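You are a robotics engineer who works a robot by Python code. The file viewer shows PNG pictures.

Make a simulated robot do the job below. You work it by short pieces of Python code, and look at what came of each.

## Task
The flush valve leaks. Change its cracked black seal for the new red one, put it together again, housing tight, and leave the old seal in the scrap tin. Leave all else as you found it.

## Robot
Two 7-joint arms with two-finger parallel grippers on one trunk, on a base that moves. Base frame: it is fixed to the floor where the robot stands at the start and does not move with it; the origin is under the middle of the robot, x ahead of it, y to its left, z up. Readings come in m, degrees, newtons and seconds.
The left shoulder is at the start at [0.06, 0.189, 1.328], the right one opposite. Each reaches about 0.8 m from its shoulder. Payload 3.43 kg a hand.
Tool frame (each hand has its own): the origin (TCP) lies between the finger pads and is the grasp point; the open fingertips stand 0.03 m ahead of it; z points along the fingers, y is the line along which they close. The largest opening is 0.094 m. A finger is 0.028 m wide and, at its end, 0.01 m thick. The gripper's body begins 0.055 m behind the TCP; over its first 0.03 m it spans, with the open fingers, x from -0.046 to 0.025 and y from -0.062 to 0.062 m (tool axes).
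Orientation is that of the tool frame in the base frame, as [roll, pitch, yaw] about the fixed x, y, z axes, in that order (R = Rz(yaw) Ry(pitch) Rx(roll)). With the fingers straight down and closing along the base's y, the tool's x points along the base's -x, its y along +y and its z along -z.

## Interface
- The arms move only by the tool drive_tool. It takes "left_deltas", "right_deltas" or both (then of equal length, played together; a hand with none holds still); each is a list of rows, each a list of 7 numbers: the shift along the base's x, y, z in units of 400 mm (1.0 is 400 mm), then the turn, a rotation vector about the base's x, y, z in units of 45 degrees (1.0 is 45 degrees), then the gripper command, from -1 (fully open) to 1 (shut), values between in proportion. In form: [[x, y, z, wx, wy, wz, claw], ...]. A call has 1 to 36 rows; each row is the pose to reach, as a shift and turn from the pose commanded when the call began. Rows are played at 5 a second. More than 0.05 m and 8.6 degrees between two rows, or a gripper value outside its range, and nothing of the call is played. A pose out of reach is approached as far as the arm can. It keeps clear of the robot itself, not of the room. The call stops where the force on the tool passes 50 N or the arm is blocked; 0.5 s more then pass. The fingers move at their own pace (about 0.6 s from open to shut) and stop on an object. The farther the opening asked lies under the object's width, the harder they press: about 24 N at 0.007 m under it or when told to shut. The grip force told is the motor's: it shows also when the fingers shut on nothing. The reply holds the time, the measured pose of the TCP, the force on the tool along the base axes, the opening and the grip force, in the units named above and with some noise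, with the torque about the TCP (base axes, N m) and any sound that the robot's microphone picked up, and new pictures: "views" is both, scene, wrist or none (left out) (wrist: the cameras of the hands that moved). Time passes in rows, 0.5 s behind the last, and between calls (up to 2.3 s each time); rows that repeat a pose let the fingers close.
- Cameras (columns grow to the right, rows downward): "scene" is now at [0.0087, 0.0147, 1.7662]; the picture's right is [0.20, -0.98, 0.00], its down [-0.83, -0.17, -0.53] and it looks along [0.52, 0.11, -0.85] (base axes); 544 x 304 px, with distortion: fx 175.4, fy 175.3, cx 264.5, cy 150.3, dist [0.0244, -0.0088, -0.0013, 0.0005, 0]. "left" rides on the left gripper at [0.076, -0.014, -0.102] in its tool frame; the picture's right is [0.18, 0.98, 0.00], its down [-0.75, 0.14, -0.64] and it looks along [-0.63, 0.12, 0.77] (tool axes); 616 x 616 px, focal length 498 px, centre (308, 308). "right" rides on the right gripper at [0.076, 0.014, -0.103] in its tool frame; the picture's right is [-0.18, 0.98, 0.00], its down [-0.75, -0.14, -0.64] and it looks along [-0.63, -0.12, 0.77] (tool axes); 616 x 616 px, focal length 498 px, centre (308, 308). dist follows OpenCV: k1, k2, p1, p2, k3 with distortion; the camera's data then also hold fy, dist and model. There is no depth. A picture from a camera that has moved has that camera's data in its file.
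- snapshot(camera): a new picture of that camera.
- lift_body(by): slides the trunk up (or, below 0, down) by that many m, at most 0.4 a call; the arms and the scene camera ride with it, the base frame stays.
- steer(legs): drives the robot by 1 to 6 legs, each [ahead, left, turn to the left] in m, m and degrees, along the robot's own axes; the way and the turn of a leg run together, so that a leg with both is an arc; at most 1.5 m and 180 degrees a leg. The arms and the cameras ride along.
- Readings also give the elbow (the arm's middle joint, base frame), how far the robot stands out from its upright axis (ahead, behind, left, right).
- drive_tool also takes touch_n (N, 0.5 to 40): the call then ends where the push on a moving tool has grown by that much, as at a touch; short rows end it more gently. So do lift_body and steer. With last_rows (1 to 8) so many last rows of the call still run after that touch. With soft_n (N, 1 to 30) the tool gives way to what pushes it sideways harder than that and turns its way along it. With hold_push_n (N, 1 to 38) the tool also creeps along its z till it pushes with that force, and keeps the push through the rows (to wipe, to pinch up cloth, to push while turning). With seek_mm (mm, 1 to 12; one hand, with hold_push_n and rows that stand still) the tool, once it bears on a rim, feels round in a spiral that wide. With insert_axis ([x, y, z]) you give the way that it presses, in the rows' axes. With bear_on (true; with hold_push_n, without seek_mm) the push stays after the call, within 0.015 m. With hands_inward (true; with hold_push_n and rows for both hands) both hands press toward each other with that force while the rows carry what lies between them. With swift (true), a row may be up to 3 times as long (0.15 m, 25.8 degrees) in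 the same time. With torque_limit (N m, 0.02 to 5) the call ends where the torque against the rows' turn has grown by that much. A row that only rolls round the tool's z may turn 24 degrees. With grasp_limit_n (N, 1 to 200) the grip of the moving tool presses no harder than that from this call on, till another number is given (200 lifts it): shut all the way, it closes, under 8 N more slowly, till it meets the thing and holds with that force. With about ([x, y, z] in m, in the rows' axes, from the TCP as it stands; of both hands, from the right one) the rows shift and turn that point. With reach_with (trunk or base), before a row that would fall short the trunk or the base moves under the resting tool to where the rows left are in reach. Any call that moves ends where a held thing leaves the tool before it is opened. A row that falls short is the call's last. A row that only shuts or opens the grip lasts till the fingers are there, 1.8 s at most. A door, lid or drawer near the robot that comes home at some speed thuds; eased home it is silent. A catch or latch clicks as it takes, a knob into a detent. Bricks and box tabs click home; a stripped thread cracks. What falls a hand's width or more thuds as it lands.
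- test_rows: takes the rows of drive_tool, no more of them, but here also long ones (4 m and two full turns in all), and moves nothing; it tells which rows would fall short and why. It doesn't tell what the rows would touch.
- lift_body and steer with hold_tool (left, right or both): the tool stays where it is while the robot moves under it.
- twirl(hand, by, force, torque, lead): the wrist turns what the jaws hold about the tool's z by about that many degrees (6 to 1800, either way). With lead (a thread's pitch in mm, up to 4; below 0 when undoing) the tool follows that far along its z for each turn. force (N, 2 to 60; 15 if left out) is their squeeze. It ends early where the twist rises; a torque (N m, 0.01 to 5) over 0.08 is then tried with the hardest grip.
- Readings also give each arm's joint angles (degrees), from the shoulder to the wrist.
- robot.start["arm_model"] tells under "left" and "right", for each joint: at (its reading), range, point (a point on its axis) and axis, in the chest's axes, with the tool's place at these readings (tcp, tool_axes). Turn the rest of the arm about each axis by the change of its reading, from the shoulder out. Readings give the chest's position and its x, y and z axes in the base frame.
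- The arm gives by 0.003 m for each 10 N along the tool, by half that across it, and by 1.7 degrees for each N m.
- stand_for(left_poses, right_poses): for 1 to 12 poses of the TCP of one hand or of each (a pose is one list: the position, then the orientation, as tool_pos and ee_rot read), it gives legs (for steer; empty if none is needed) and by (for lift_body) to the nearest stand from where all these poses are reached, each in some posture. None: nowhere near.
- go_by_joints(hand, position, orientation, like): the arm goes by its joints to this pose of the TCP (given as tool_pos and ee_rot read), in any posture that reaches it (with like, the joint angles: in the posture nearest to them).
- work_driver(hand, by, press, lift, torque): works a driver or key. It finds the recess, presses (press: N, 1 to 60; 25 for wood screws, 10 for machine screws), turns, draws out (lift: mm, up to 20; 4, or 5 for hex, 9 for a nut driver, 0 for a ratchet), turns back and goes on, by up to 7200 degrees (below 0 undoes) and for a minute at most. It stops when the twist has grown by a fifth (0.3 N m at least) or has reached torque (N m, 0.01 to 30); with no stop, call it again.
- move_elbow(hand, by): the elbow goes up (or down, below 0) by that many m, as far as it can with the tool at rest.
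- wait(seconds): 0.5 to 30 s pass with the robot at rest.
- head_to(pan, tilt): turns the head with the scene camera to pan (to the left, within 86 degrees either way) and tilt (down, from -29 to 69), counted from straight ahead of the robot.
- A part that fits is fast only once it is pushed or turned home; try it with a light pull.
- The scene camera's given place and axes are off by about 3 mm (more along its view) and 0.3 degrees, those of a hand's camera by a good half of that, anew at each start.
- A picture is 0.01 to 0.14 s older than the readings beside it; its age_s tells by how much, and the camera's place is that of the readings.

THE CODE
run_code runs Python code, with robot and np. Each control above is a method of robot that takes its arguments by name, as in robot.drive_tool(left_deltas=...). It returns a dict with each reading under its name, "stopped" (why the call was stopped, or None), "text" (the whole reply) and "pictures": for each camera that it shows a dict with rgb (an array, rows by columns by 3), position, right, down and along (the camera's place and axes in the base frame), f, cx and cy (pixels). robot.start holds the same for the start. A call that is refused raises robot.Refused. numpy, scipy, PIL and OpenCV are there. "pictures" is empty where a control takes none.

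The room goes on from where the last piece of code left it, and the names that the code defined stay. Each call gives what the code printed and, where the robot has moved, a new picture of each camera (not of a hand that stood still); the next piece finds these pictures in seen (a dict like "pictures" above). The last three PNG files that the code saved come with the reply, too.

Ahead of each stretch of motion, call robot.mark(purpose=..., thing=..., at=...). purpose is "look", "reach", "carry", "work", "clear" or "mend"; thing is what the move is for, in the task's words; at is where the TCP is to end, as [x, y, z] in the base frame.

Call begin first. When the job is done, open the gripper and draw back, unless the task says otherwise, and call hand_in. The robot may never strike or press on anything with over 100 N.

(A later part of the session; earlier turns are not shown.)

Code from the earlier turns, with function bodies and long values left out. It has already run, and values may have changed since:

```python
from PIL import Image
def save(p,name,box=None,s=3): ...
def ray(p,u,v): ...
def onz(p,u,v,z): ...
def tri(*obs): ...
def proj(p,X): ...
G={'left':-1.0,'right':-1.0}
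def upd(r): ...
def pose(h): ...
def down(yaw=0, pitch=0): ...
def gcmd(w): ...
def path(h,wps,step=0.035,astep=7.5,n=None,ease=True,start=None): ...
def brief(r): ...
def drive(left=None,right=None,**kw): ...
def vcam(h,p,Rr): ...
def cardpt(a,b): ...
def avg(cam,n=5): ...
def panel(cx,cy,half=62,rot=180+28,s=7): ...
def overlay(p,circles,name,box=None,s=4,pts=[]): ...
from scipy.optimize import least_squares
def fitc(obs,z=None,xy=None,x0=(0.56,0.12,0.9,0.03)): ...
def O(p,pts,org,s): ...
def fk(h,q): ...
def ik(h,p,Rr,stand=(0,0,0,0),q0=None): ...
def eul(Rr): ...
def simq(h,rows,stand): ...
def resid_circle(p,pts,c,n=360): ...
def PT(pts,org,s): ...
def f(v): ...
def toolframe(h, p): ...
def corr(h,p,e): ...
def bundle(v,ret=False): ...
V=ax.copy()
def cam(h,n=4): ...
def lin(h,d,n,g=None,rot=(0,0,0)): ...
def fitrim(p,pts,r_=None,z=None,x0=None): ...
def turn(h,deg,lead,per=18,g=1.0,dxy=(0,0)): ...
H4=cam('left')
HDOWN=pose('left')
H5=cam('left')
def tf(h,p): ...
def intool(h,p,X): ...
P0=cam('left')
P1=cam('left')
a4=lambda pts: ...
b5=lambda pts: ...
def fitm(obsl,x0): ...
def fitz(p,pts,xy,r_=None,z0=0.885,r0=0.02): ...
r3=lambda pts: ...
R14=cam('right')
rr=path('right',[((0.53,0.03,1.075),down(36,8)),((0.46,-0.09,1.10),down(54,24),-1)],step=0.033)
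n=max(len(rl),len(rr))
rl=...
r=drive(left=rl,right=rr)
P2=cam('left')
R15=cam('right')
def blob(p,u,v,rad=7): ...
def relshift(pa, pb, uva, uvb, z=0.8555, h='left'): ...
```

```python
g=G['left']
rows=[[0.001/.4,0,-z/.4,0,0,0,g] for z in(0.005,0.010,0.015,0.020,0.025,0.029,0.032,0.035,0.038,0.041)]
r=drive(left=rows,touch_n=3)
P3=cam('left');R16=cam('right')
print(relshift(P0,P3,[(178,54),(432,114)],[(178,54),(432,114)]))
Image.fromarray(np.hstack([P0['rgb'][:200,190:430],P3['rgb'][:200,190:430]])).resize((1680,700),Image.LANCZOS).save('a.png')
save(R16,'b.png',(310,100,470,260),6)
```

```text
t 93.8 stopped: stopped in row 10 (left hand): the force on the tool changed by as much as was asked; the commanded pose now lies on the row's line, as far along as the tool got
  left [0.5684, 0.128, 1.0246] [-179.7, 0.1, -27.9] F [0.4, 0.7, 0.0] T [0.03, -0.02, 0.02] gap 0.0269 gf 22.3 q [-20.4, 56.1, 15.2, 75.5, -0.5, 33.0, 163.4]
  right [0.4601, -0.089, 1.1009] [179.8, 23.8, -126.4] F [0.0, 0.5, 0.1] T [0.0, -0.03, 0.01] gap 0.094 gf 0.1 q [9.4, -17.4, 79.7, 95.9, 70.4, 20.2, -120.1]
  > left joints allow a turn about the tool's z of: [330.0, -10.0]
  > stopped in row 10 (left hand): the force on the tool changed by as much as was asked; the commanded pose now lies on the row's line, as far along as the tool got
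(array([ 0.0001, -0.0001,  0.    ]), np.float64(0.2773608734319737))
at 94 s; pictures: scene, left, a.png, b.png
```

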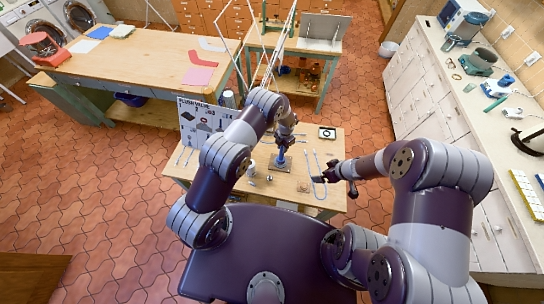

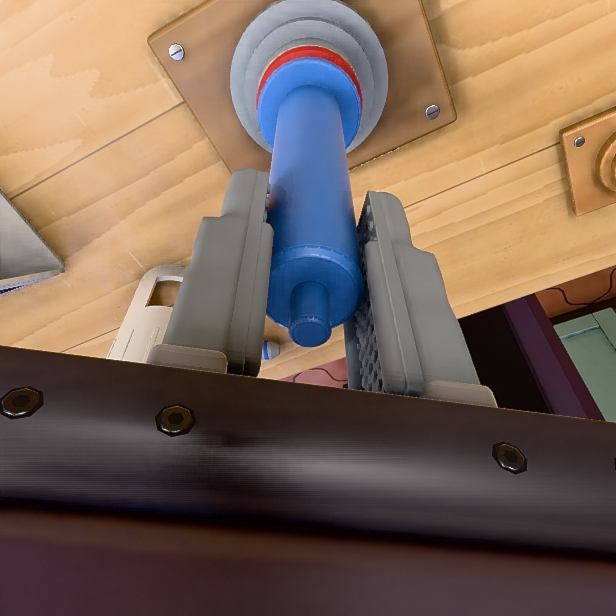

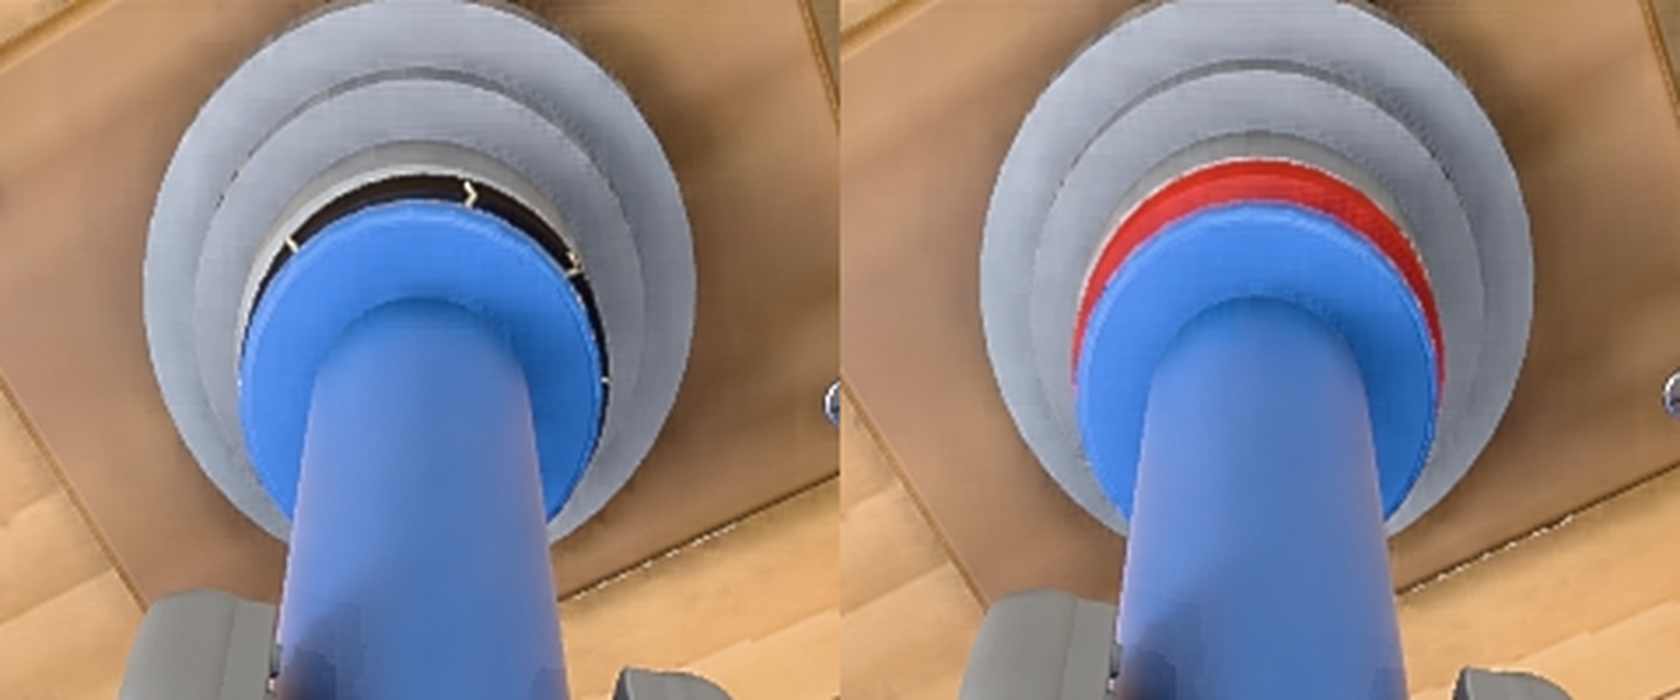

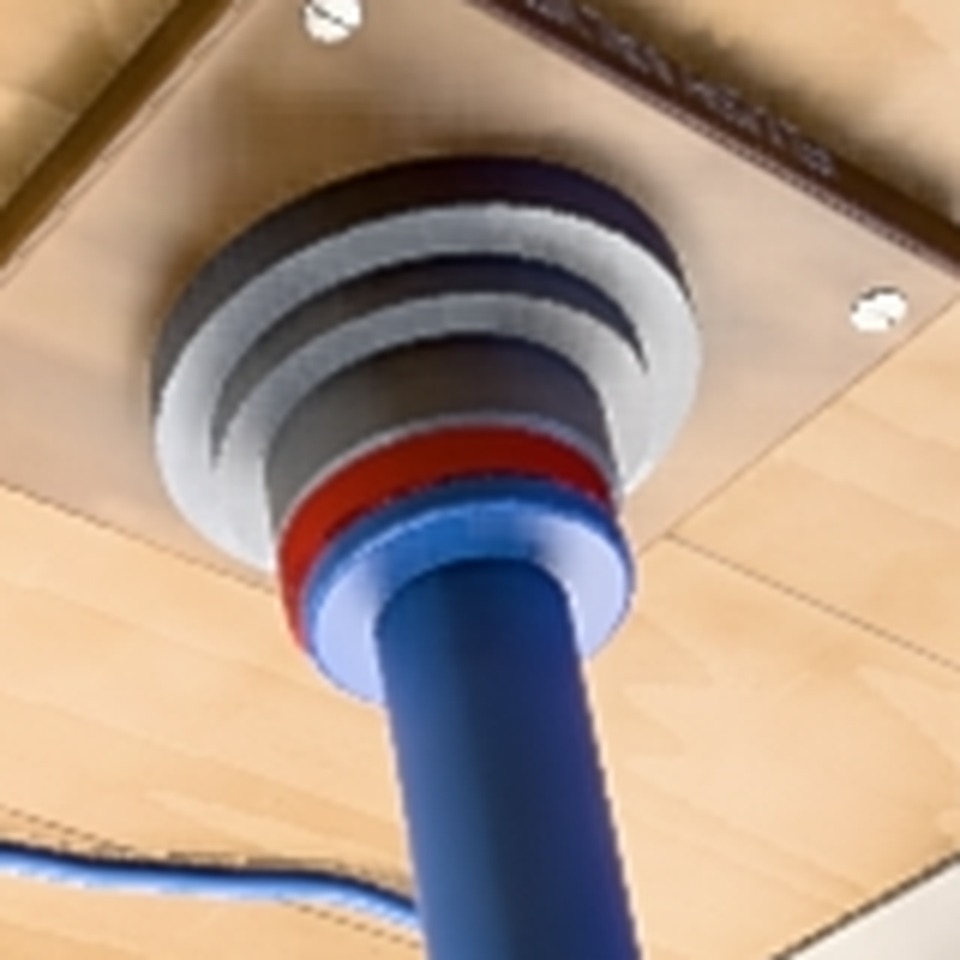

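```python
p0,R0_=pose('left')
print(tf('left',H5)[0],HDOWN[0])
HD=(tf('left',H5)[0]+np.array([0.001,0.0007,0.0009])+HDOWN[0])/2
rl=[[0]*6+[gcmd(0.038)],[0]*6+[gcmd(0.052)]];G['left']=gcmd(0.052)
rl+=path('left',[(p0+[0,0,0.06],down(152),gcmd(0.06)),((0.55,0.15,1.092),),((0.47,0.245,1.05),None,gcmd(0.078)),(HD+[0,0,0.042],down(152),gcmd(0.078))],step=0.03)
robot.mark(purpose='reach',thing='flush valve housing',at=[float(x) for x in HD])
r=drive(left=rl)
L6=cam('left');R17=cam('right')
save(L6,'a.png',(180,0,440,300),4)
save(R17,'b.png',(310,100,470,380),4)
```

```text
[0.4505 0.2648 0.9629] [0.4512 0.2675 0.9629]
t 97.5 stopped: None
  left [0.4487, 0.2669, 1.004] [179.7, -0.1, -28.2] F [0.2, 0.0, -0.3] T [0.01, -0.04, -0.03] gap 0.0783 gf 0.2 q [-0.9, 41.5, 29.6, 98.6, 2.1, 10.3, 141.0]
  right [0.4582, -0.0874, 1.0999] [179.9, 23.8, -126.4] F [0.7, -0.2, 0.4] T [0.03, -0.03, 0.03] gap 0.094 gf 0.0 q [9.4, -17.3, 79.7, 95.8, 70.4, 20.2, -120.1]
  > left joints allow a turn about the tool's z of: [310.0, -30.0]
at 97 s; pictures: scene, left, a.png, b.png
```

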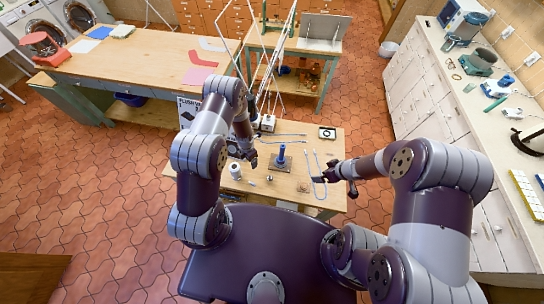

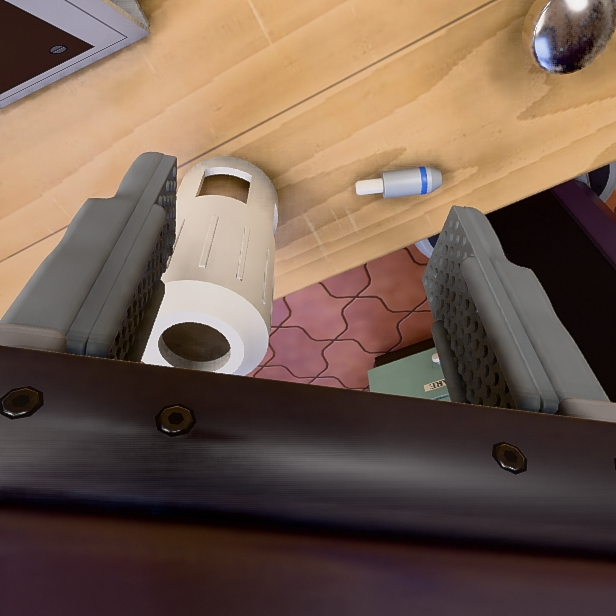

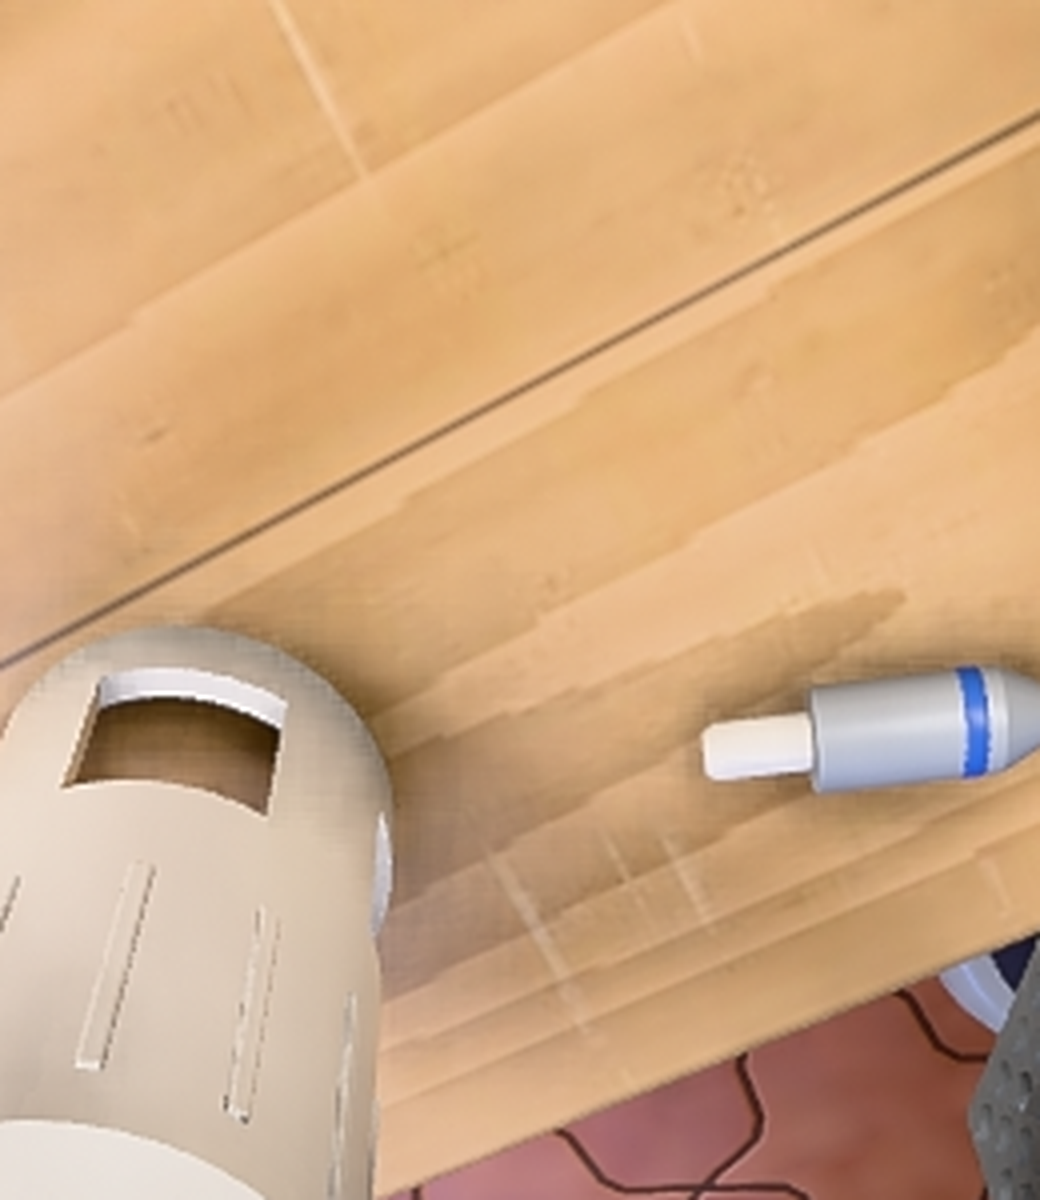

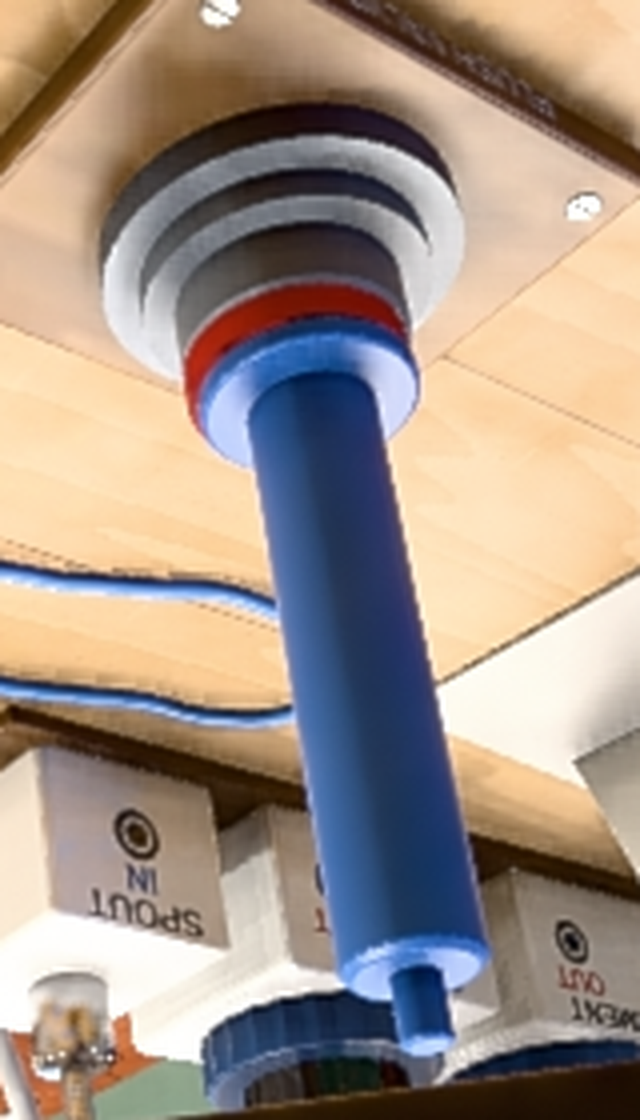

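```python
L7=cam('left');S7=avg('scene',4)
save(L7,'a.png',(110,130,330,390),4)
save(S7,'s.png',(205,120,305,200),10)
print(L7['position'],L6['position'],H5['position'])
print(tf('left',L7))
p0,_=pose('left')
for r_ in rl: print(np.array(r_).round(3),(np.array([0.5684,0.128,1.0246])+np.array(r_[:3])*.4).round(3))
print(r['text'])
```

```text
[0.5246 0.2463 1.1053] [0.5246 0.2463 1.1053] [0.5253 0.244  1.0644]
(array([0.4504, 0.2668, 1.0034]), Rotation.from_matrix(array([[ 0.8812, -0.4728, -0.0002],
                            [-0.4728, -0.8812, -0.0052],
                            [ 0.0023,  0.0047, -1.    ]])))
[0.    0.    0.    0.    0.    0.    0.191] [0.568 0.128 1.025]
[ 0.     0.     0.     0.     0.     0.    -0.106] [0.568 0.128 1.025]
[ 0.     0.     0.027 -0.001  0.    -0.    -0.137] [0.568 0.128 1.035]
[ 0.     0.     0.095 -0.004  0.001 -0.001 -0.214] [0.568 0.128 1.062]
[-0.01   0.011  0.154 -0.007  0.001 -0.002 -0.277] [0.565 0.133 1.086]
[-0.053  0.064  0.165 -0.007  0.001 -0.002 -0.291] [0.547 0.153 1.09 ]
[-0.096  0.115  0.142 -0.007  0.001 -0.002 -0.373] [0.53  0.174 1.081]
[-0.14   0.166  0.119 -0.007  0.001 -0.002 -0.456] [0.513 0.194 1.072]
[-0.183  0.217  0.097 -0.007  0.001 -0.002 -0.538] [0.495 0.215 1.063]
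[-0.226  0.269  0.074 -0.007  0.001 -0.002 -0.621] [0.478 0.235 1.054]
[-0.259  0.308  0.032 -0.007  0.001 -0.002 -0.66 ] [0.465 0.251 1.037]
[-0.283  0.335 -0.026 -0.007  0.001 -0.002 -0.66 ] [0.455 0.262 1.014]
[-0.293  0.346 -0.048 -0.007  0.001 -0.002 -0.66 ] [0.451 0.266 1.005]
time: 97.5
left_tool_pos: [0.4487, 0.2669, 1.004]
left_ee_rot: [179.7, -0.1, -28.2]
left_wrist_force: [0.2, 0.0, -0.3]
left_ft_torque: [0.01, -0.04, -0.03]
left_finger_gap: 0.0783
left_grip_force: 0.2
left_joint angles: [-0.9, 41.5, 29.6, 98.6, 2.1, 10.3, 141.0]
left_elbow: [0.3669, 0.2554, 1.4713]
right_tool_pos: [0.4582, -0.0874, 1.0999]
right_ee_rot: [179.9, 23.8, -126.4]
right_wrist_force: [0.7, -0.2, 0.4]
right_ft_torque: [0.03, -0.03, 0.03]
right_finger_gap: 0.094
right_grip_force: 0.0
right_joint angles: [9.4, -17.3, 79.7, 95.8, 70.4, 20.2, -120.1]
right_elbow: [0.2791, -0.1561, 1.5281]
left joints allow a turn about the tool's z of: [310.0, -30.0]
trunk travel left (down, up): [-0.905, 0.085]
robot x, y, heading: [0.0765, 0.0197, 9.7]
stands out: [0.507, 0.258, 0.262, 0.279]
chest position: [0.0788, 0.02, 1.333]
chest axes: [[0.986, 0.1669, -0.0014], [-0.1669, 0.986, 0.0001], [0.0014, 0.0002, 1.0]]
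head pan, tilt: [11.8, 58.1]
at 97 s; pictures: a.png, s.png
```

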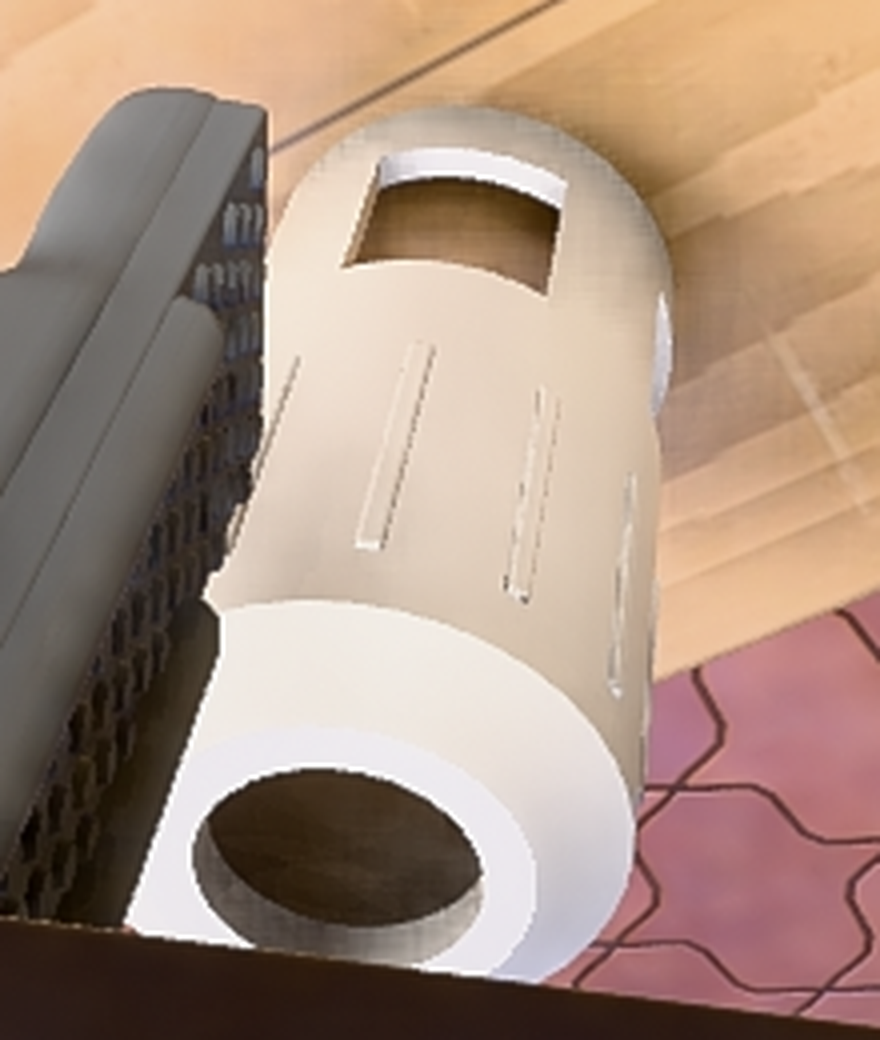

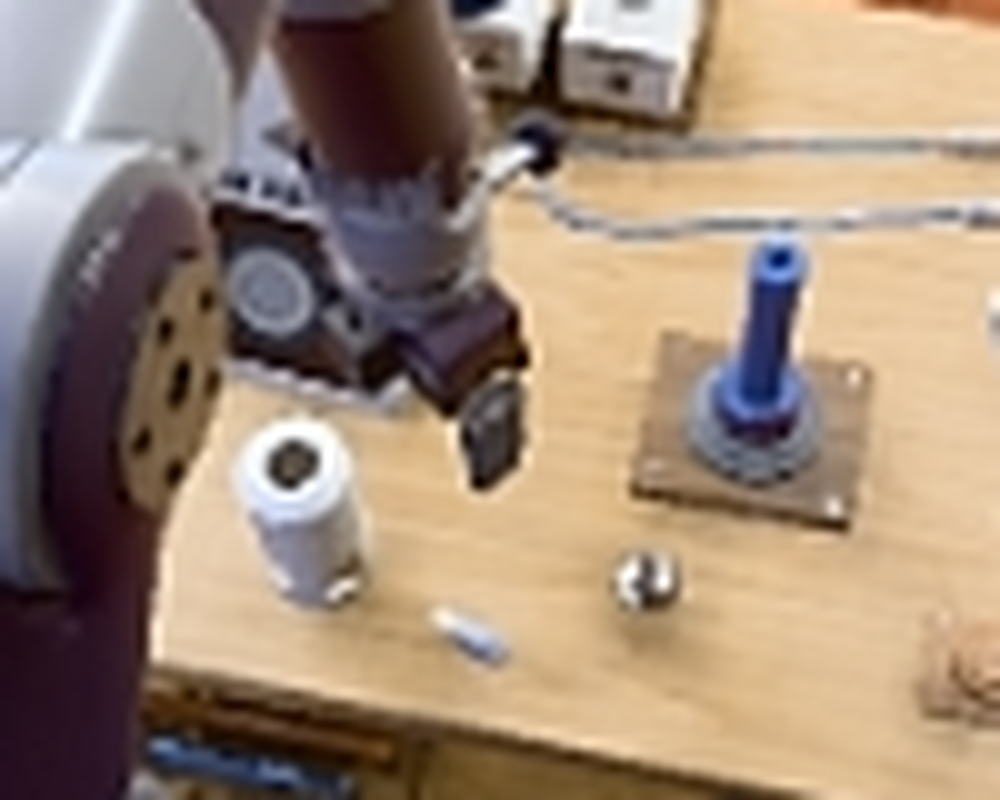

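```python
o7=(110,130)
rim7=PT([(222,611),(320,599),(430,617),(530,668),(605,750),(635,840),(620,910),(560,975)],o7,4)
hole7=PT([(192,852),(215,805),(270,775),(330,768),(410,790),(465,835),(484,885),(470,930),(420,962),(260,945),(210,900)],o7,4)
bot7=PT([(272,245),(320,165),(390,118),(465,106),(560,130),(640,195),(672,280)],o7,4)
holeH=np.array([(253,278),(265,250),(290,234),(310,232),(340,240),(360,258),(367,282),(356,307),(330,321),(300,321),(268,305)],float)
rimH=PT([(133,640),(160,530),(260,440),(400,401),(540,430),(640,520),(677,620),(650,720),(560,820),(230,808),(160,740)],(150,0),2.5)
cH=fitrim(H5,rimH,r_=0.0294,x0=(0.45,0.265,0.955,0.03));print('then rim',cH);hH=fitz(H5,holeH,cH[0][:2],z0=0.963,r0=0.015);print('hole',hH)
print('rim now',fitrim(L7,rim7,r_=0.0294,x0=(0.41,0.32,0.955,0.03)))
print('hole now',fitrim(L7,hole7,r_=hH[0][1],x0=(0.41,0.32,0.96,0.015)))
print('bottom now',fitrim(L7,bot7,r_=0.0294,z=0.84,x0=(0.41,0.32,0.84,0.03)),fitrim(L7,bot7,r_=0.0294,x0=(0.41,0.32,0.84,0.03)))
cs=[(0.451,0.266,0.84,0.0294),(0.451,0.266,0.955,0.0294)]
Image.fromarray(np.hstack([overlay(R16,cs,None,(456,20,616,320),3),overlay(R17,cs,None,(456,20,616,320),3),overlay(cam('right'),cs,None,(456,20,616,320),3)])).save('a.png')
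```

```text
then rim (array([0.45  , 0.2663, 0.9539, 0.0294]), 1.07)
hole (array([0.9609, 0.0147]), 1.41)
rim now (array([0.405 , 0.3308, 0.9574, 0.0294]), 0.48)
hole now (array([0.4007, 0.3333, 0.9587, 0.0147]), 0.37)
bottom now (array([0.4025, 0.332 , 0.84  , 0.0294]), 0.65) (array([0.403 , 0.3317, 0.8414, 0.0294]), 0.64)
at 97 s; pictures: a.png
```

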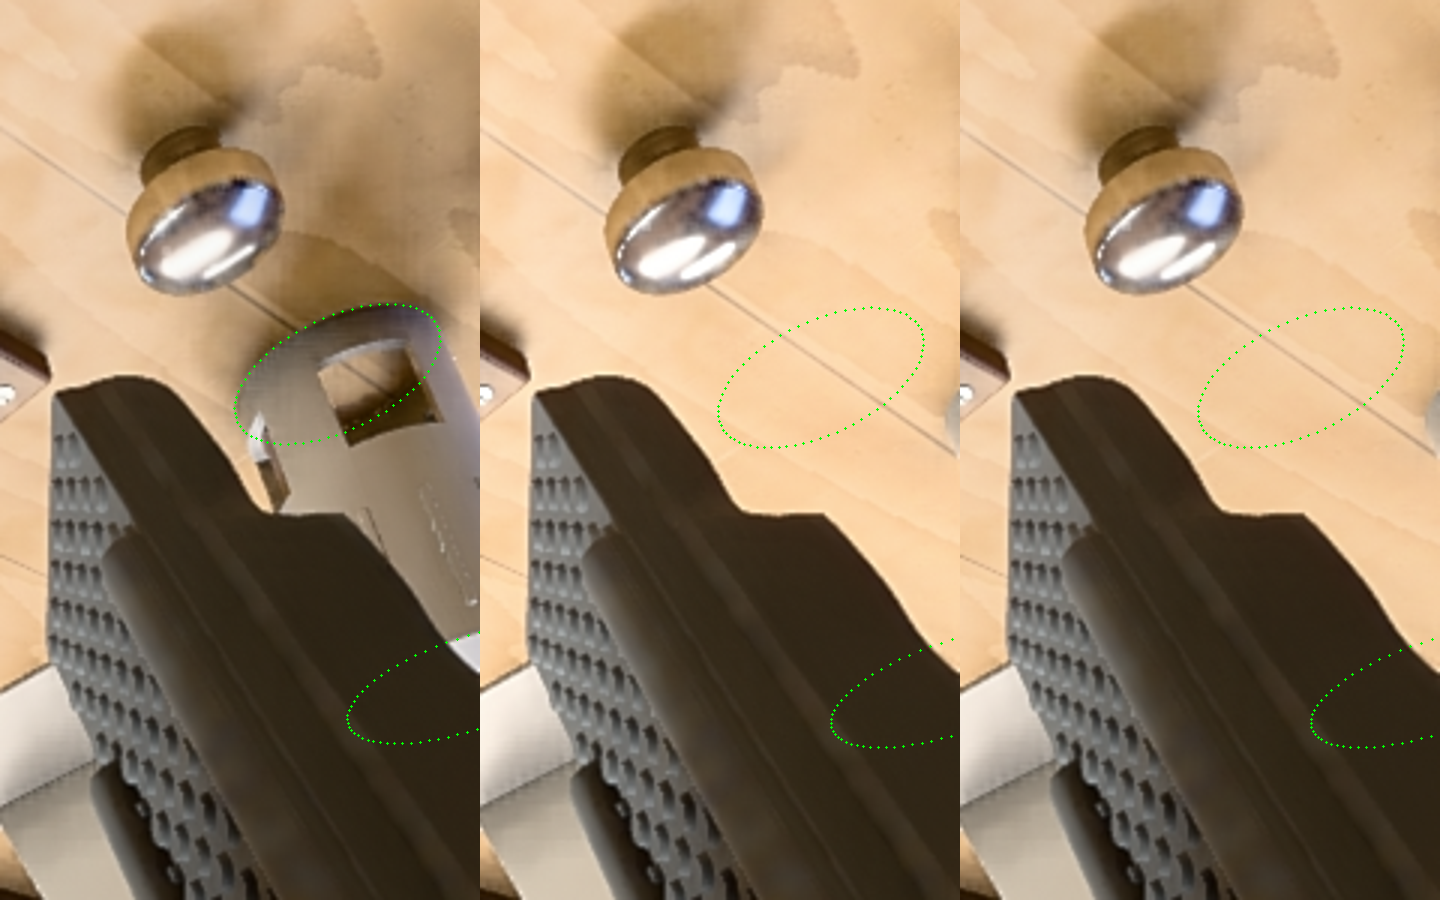

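```python
HN=np.array([0.403,0.332])
p0,R0_=pose('left');tp=tf('left',L7)[0]
want=np.array([*HN,0])-down(152).apply([-0.0012,-0.0011,0])
d=want-tp;d[2]=0
rl=path('left',[(p0+d*0.3+[0,0,0.014],down(152),gcmd(0.082)),(p0+d*0.9+[0,0,0.014],),(p0+d+[0,0,0.004],)],n=6)
print(robot.test_rows(left_deltas=rl)['text'])
robot.mark(purpose='mend',thing='flush valve housing',at=[0.403,0.332,0.963])
r=drive(left=rl)
L8=cam('left')
overlay(L8,[(*HN,0.955,0.0294),(*HN,0.84,0.0294),(*HN,0.961,0.0147)],'a.png',(180,0,440,300),4)
```

```text
every row is in reach
t 99.1 stopped: None
  left [0.4056, 0.3311, 1.0082] [-179.8, -0.1, -27.8] F [0.9, 0.2, 0.3] T [-0.03, -0.01, -0.01] gap 0.0822 gf 0.1 q [11.2, 37.7, 32.2, 104.3, -1.4, 5.5, 132.8]
  right [0.4585, -0.087, 1.0999] [179.9, 23.8, -126.4] F [0.4, -0.1, 0.4] T [0.0, 0.02, -0.06] gap 0.094 gf 0.0 q [9.4, -17.3, 79.7, 95.8, 70.4, 20.2, -120.0]
  > left joints allow a turn about the tool's z of: [360.0, -40.0]
at 99 s; pictures: scene, left, a.png
```

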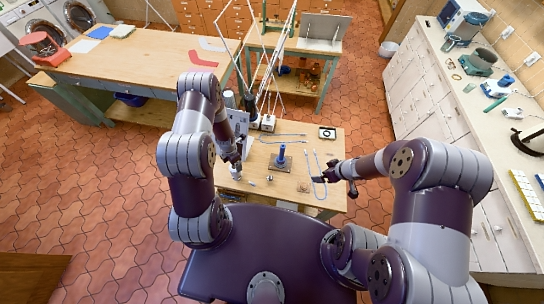

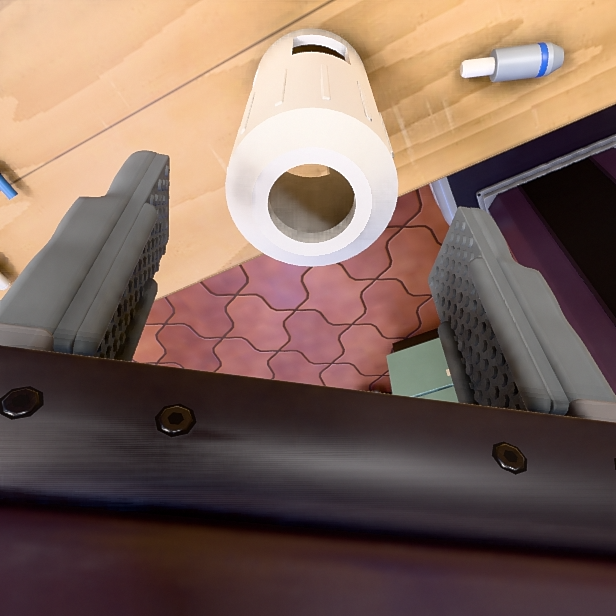

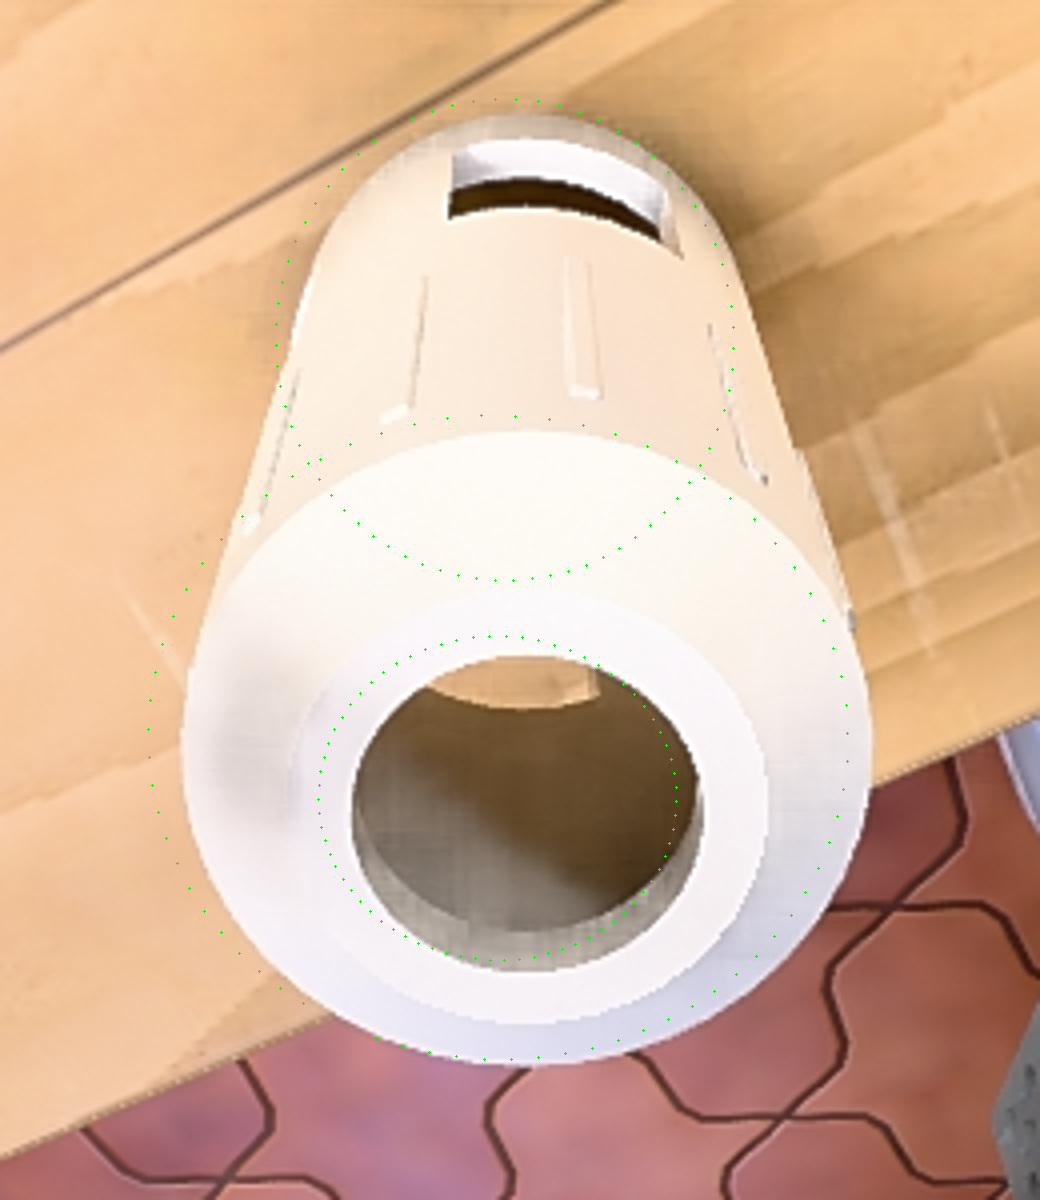

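```python
rim8=PT([(182,740),(205,620),(290,510),(400,450),(520,430),(650,452),(770,520),(850,630),(872,740),(845,870),(770,975),(650,1045),(520,1065),(380,1040),(270,970),(205,865)],(180,0),4)
c8=fitrim(L8,rim8,r_=0.0294,x0=(*HN,0.955,0.03));rel8=intool('left',L8,c8[0]);relH=intool('left',H5,cH[0]);print(c8,rel8,relH)
p0,R0_=pose('left');tp,Rm=tf('left',L8)
d=Rm.apply(rel8)-down(152).apply([-0.0008,relH[1],relH[2]]);print(d)
d[2]=(d[2]+(0.963-p0[2]))/2
rl=path('left',[(p0+d*[1,1,0.5],down(152),gcmd(0.076)),(p0+d,down(152),gcmd(0.072))],n=4)
rl+=[rl[-1][:6]+[gcmd(0.062)],rl[-1][:6]+[gcmd(0.045)],rl[-1][:6]+[gcmd(0.045)]]
robot.mark(purpose='reach',thing='flush valve housing',at=[float(x) for x in p0+d])
r=drive(left=rl)
H6=cam('left')
Image.fromarray(np.hstack([H5['rgb'][:400,150:480],H6['rgb'][:400,150:480]])).resize((1650,1000),Image.LANCZOS).save('a.png')
```

```text
(array([0.4012, 0.3301, 0.9546, 0.0294]), 0.52) [-0.003  -0.0005  0.0525] [-0.0011 -0.0011  0.0091]
[-0.0021  0.0006 -0.0435]
t 101.2 stopped: None
  left [0.4015, 0.3314, 0.9645] [179.8, 0.3, -28.1] F [0.6, -0.6, 0.1] T [0.0, 0.0, -0.01] gap 0.0585 gf 24.2 q [11.5, 45.0, 34.4, 98.5, -3.2, 2.4, 134.0]
  right [0.4581, -0.0872, 1.1] [179.9, 23.8, -126.4] F [-0.6, -0.8, -0.3] T [0.01, -0.02, -0.03] gap 0.094 gf 0.1 q [9.4, -17.3, 79.7, 95.8, 70.4, 20.2, -120.1]
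  > left joints allow a turn about the tool's z of: [360.0, -200.0]
at 101 s; pictures: scene, left, a.png
```

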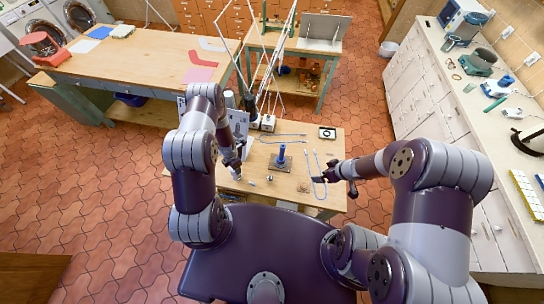

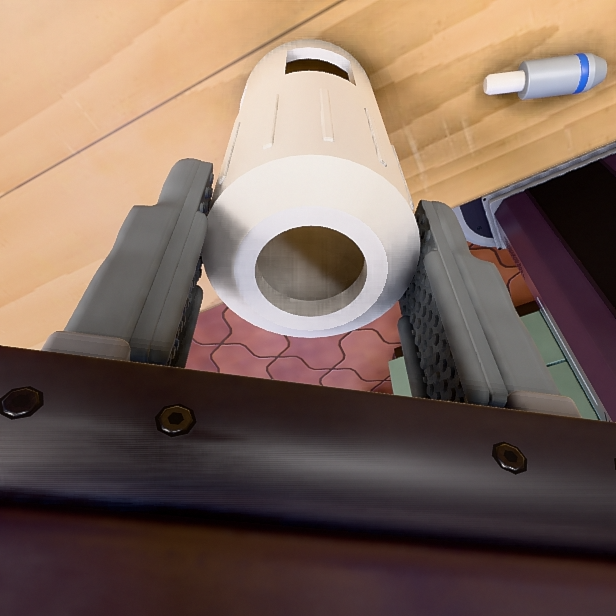

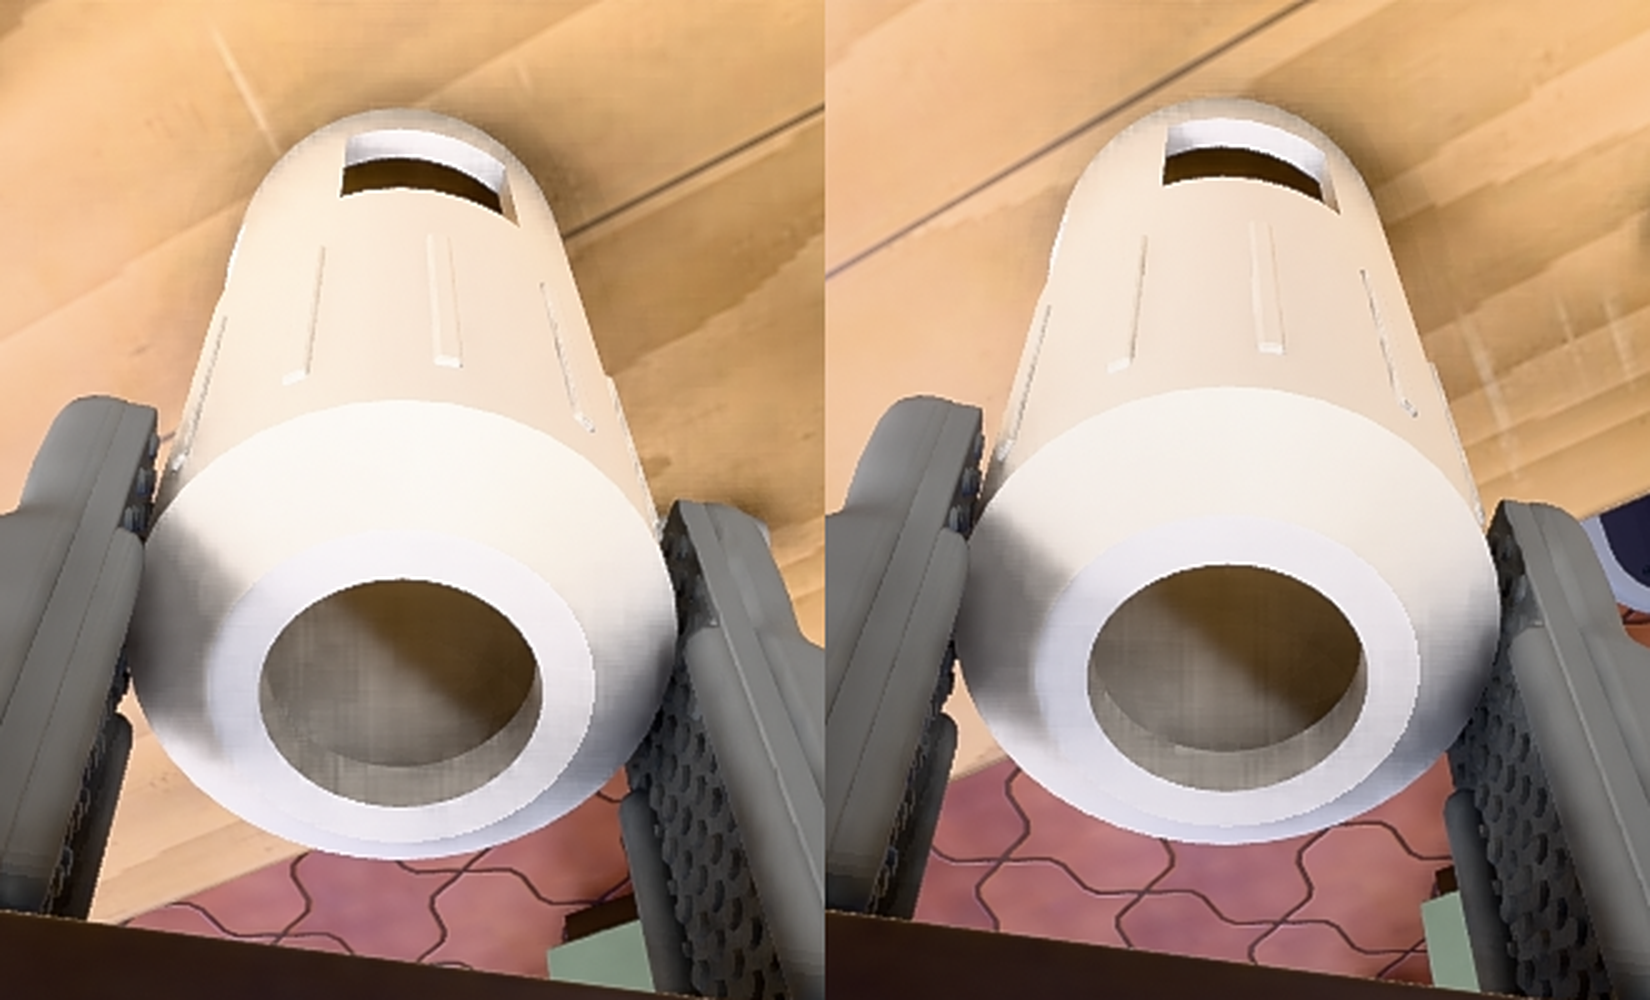

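```python
p0,R0_=pose('left')
VH=np.array([0.5672,0.1285])
rl=path('left',[(p0+[0,0,0.04],down(152)),((0.43,0.29,1.10),),((0.50,0.205,1.19),),((0.555,0.142,1.2),),((*VH,1.187),)],step=0.032)
print(len(rl),robot.test_rows(left_deltas=rl)['text'])
robot.mark(purpose='carry',thing='flush valve housing',at=[0.567,0.1285,1.005])
r=drive(left=rl)
H7=cam('left');R18=cam('right')
tp,Rm=tf('left',H7);print(tp)
hc=tp+Rm.apply([0.0002,-0.0011,0.127])
overlay(R18,[(*V,1.0284,0.014),(*hc,0.0294),(*V,0.864,0.04)],'b.png',(310,100,490,400),4)
```

```text
15 every row is in reach
t 105.2 stopped: None
  left [0.5682, 0.1285, 1.1884] [180.0, -0.2, -28.2] F [0.2, 0.3, -1.4] T [0.0, 0.0, 0.02] gap 0.0585 gf 24.0 q [-20.3, 37.4, 11.0, 81.0, 0.0, 50.3, 162.6]
  right [0.4601, -0.0888, 1.1001] [179.8, 23.8, -126.4] F [0.1, 0.1, -0.3] T [0.04, 0.0, -0.01] gap 0.094 gf 0.0 q [9.4, -17.4, 79.7, 95.9, 70.4, 20.2, -120.1]
  > left joints allow a turn about the tool's z of: [330.0, -10.0]
[0.5679 0.1275 1.1869]
at 105 s; pictures: scene, left, b.png
```

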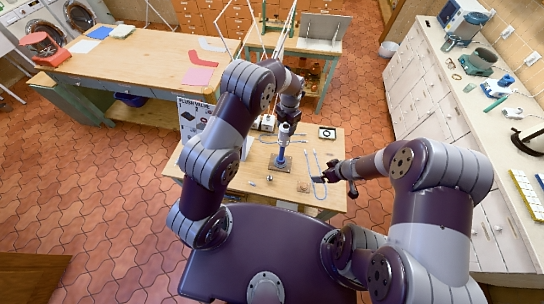

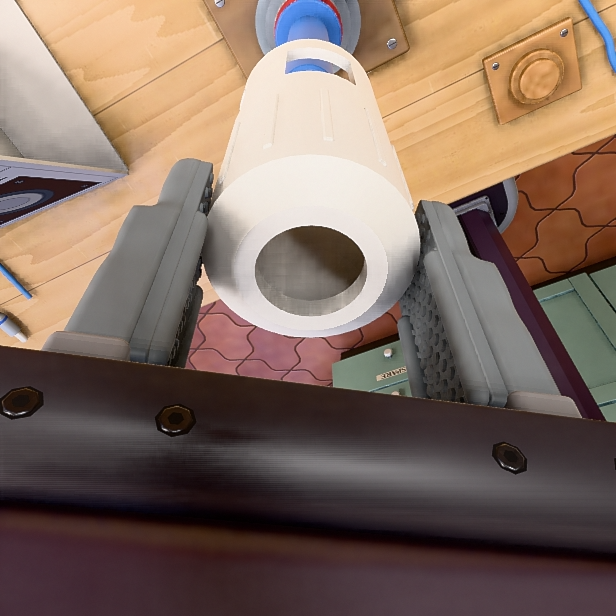

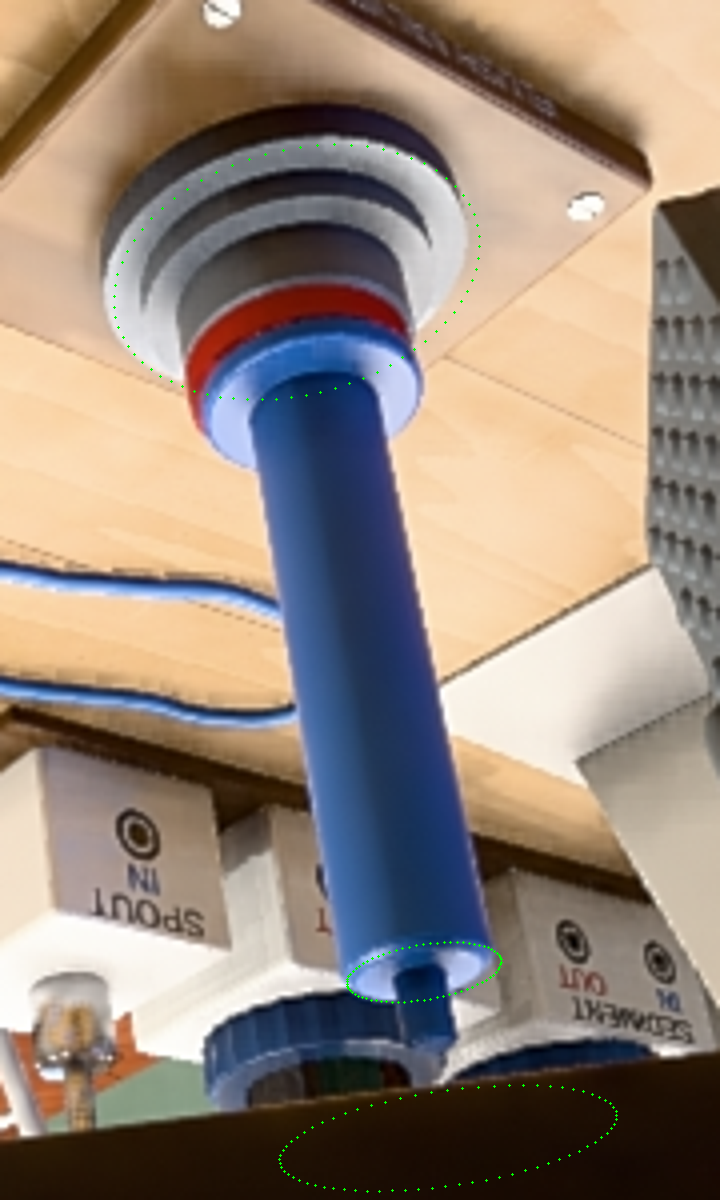

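```python
rl=path('left',[((0.5675,0.1285,1.052),down(152))],step=0.024)
r=drive(left=rl)
H8=cam('left');R19=cam('right')
print(relshift(H4,H8,[(174,51),(428,109.5)],[(183,42),(421,96)]))
Image.fromarray(np.hstack([H4['rgb'][:400,150:480],H8['rgb'][:400,150:480]])).resize((1650,1000),Image.LANCZOS).save('a.png')
save(R19,'b.png',(310,100,490,400),4)
```

```text
t 107.1 stopped: None
  left [0.5678, 0.1286, 1.0529] [-179.9, 0.0, -27.7] F [0.3, -0.5, -0.6] T [0.01, 0.02, -0.02] gap 0.0585 gf 24.2 q [-20.4, 51.5, 17.0, 75.9, -0.1, 35.6, 163.2]
  right [0.4599, -0.0888, 1.1001] [179.8, 23.8, -126.4] F [0.5, -0.1, 0.4] T [0.03, 0.0, -0.04] gap 0.094 gf 0.0 q [9.4, -17.5, 79.8, 95.9, 70.5, 20.2, -120.1]
  > left joints allow a turn about the tool's z of: [330.0, -10.0]
(array([ 0.0005, -0.0004, -0.0232]), np.float64(0.23836633994629608))
at 107 s; pictures: scene, left, a.png, b.png
```

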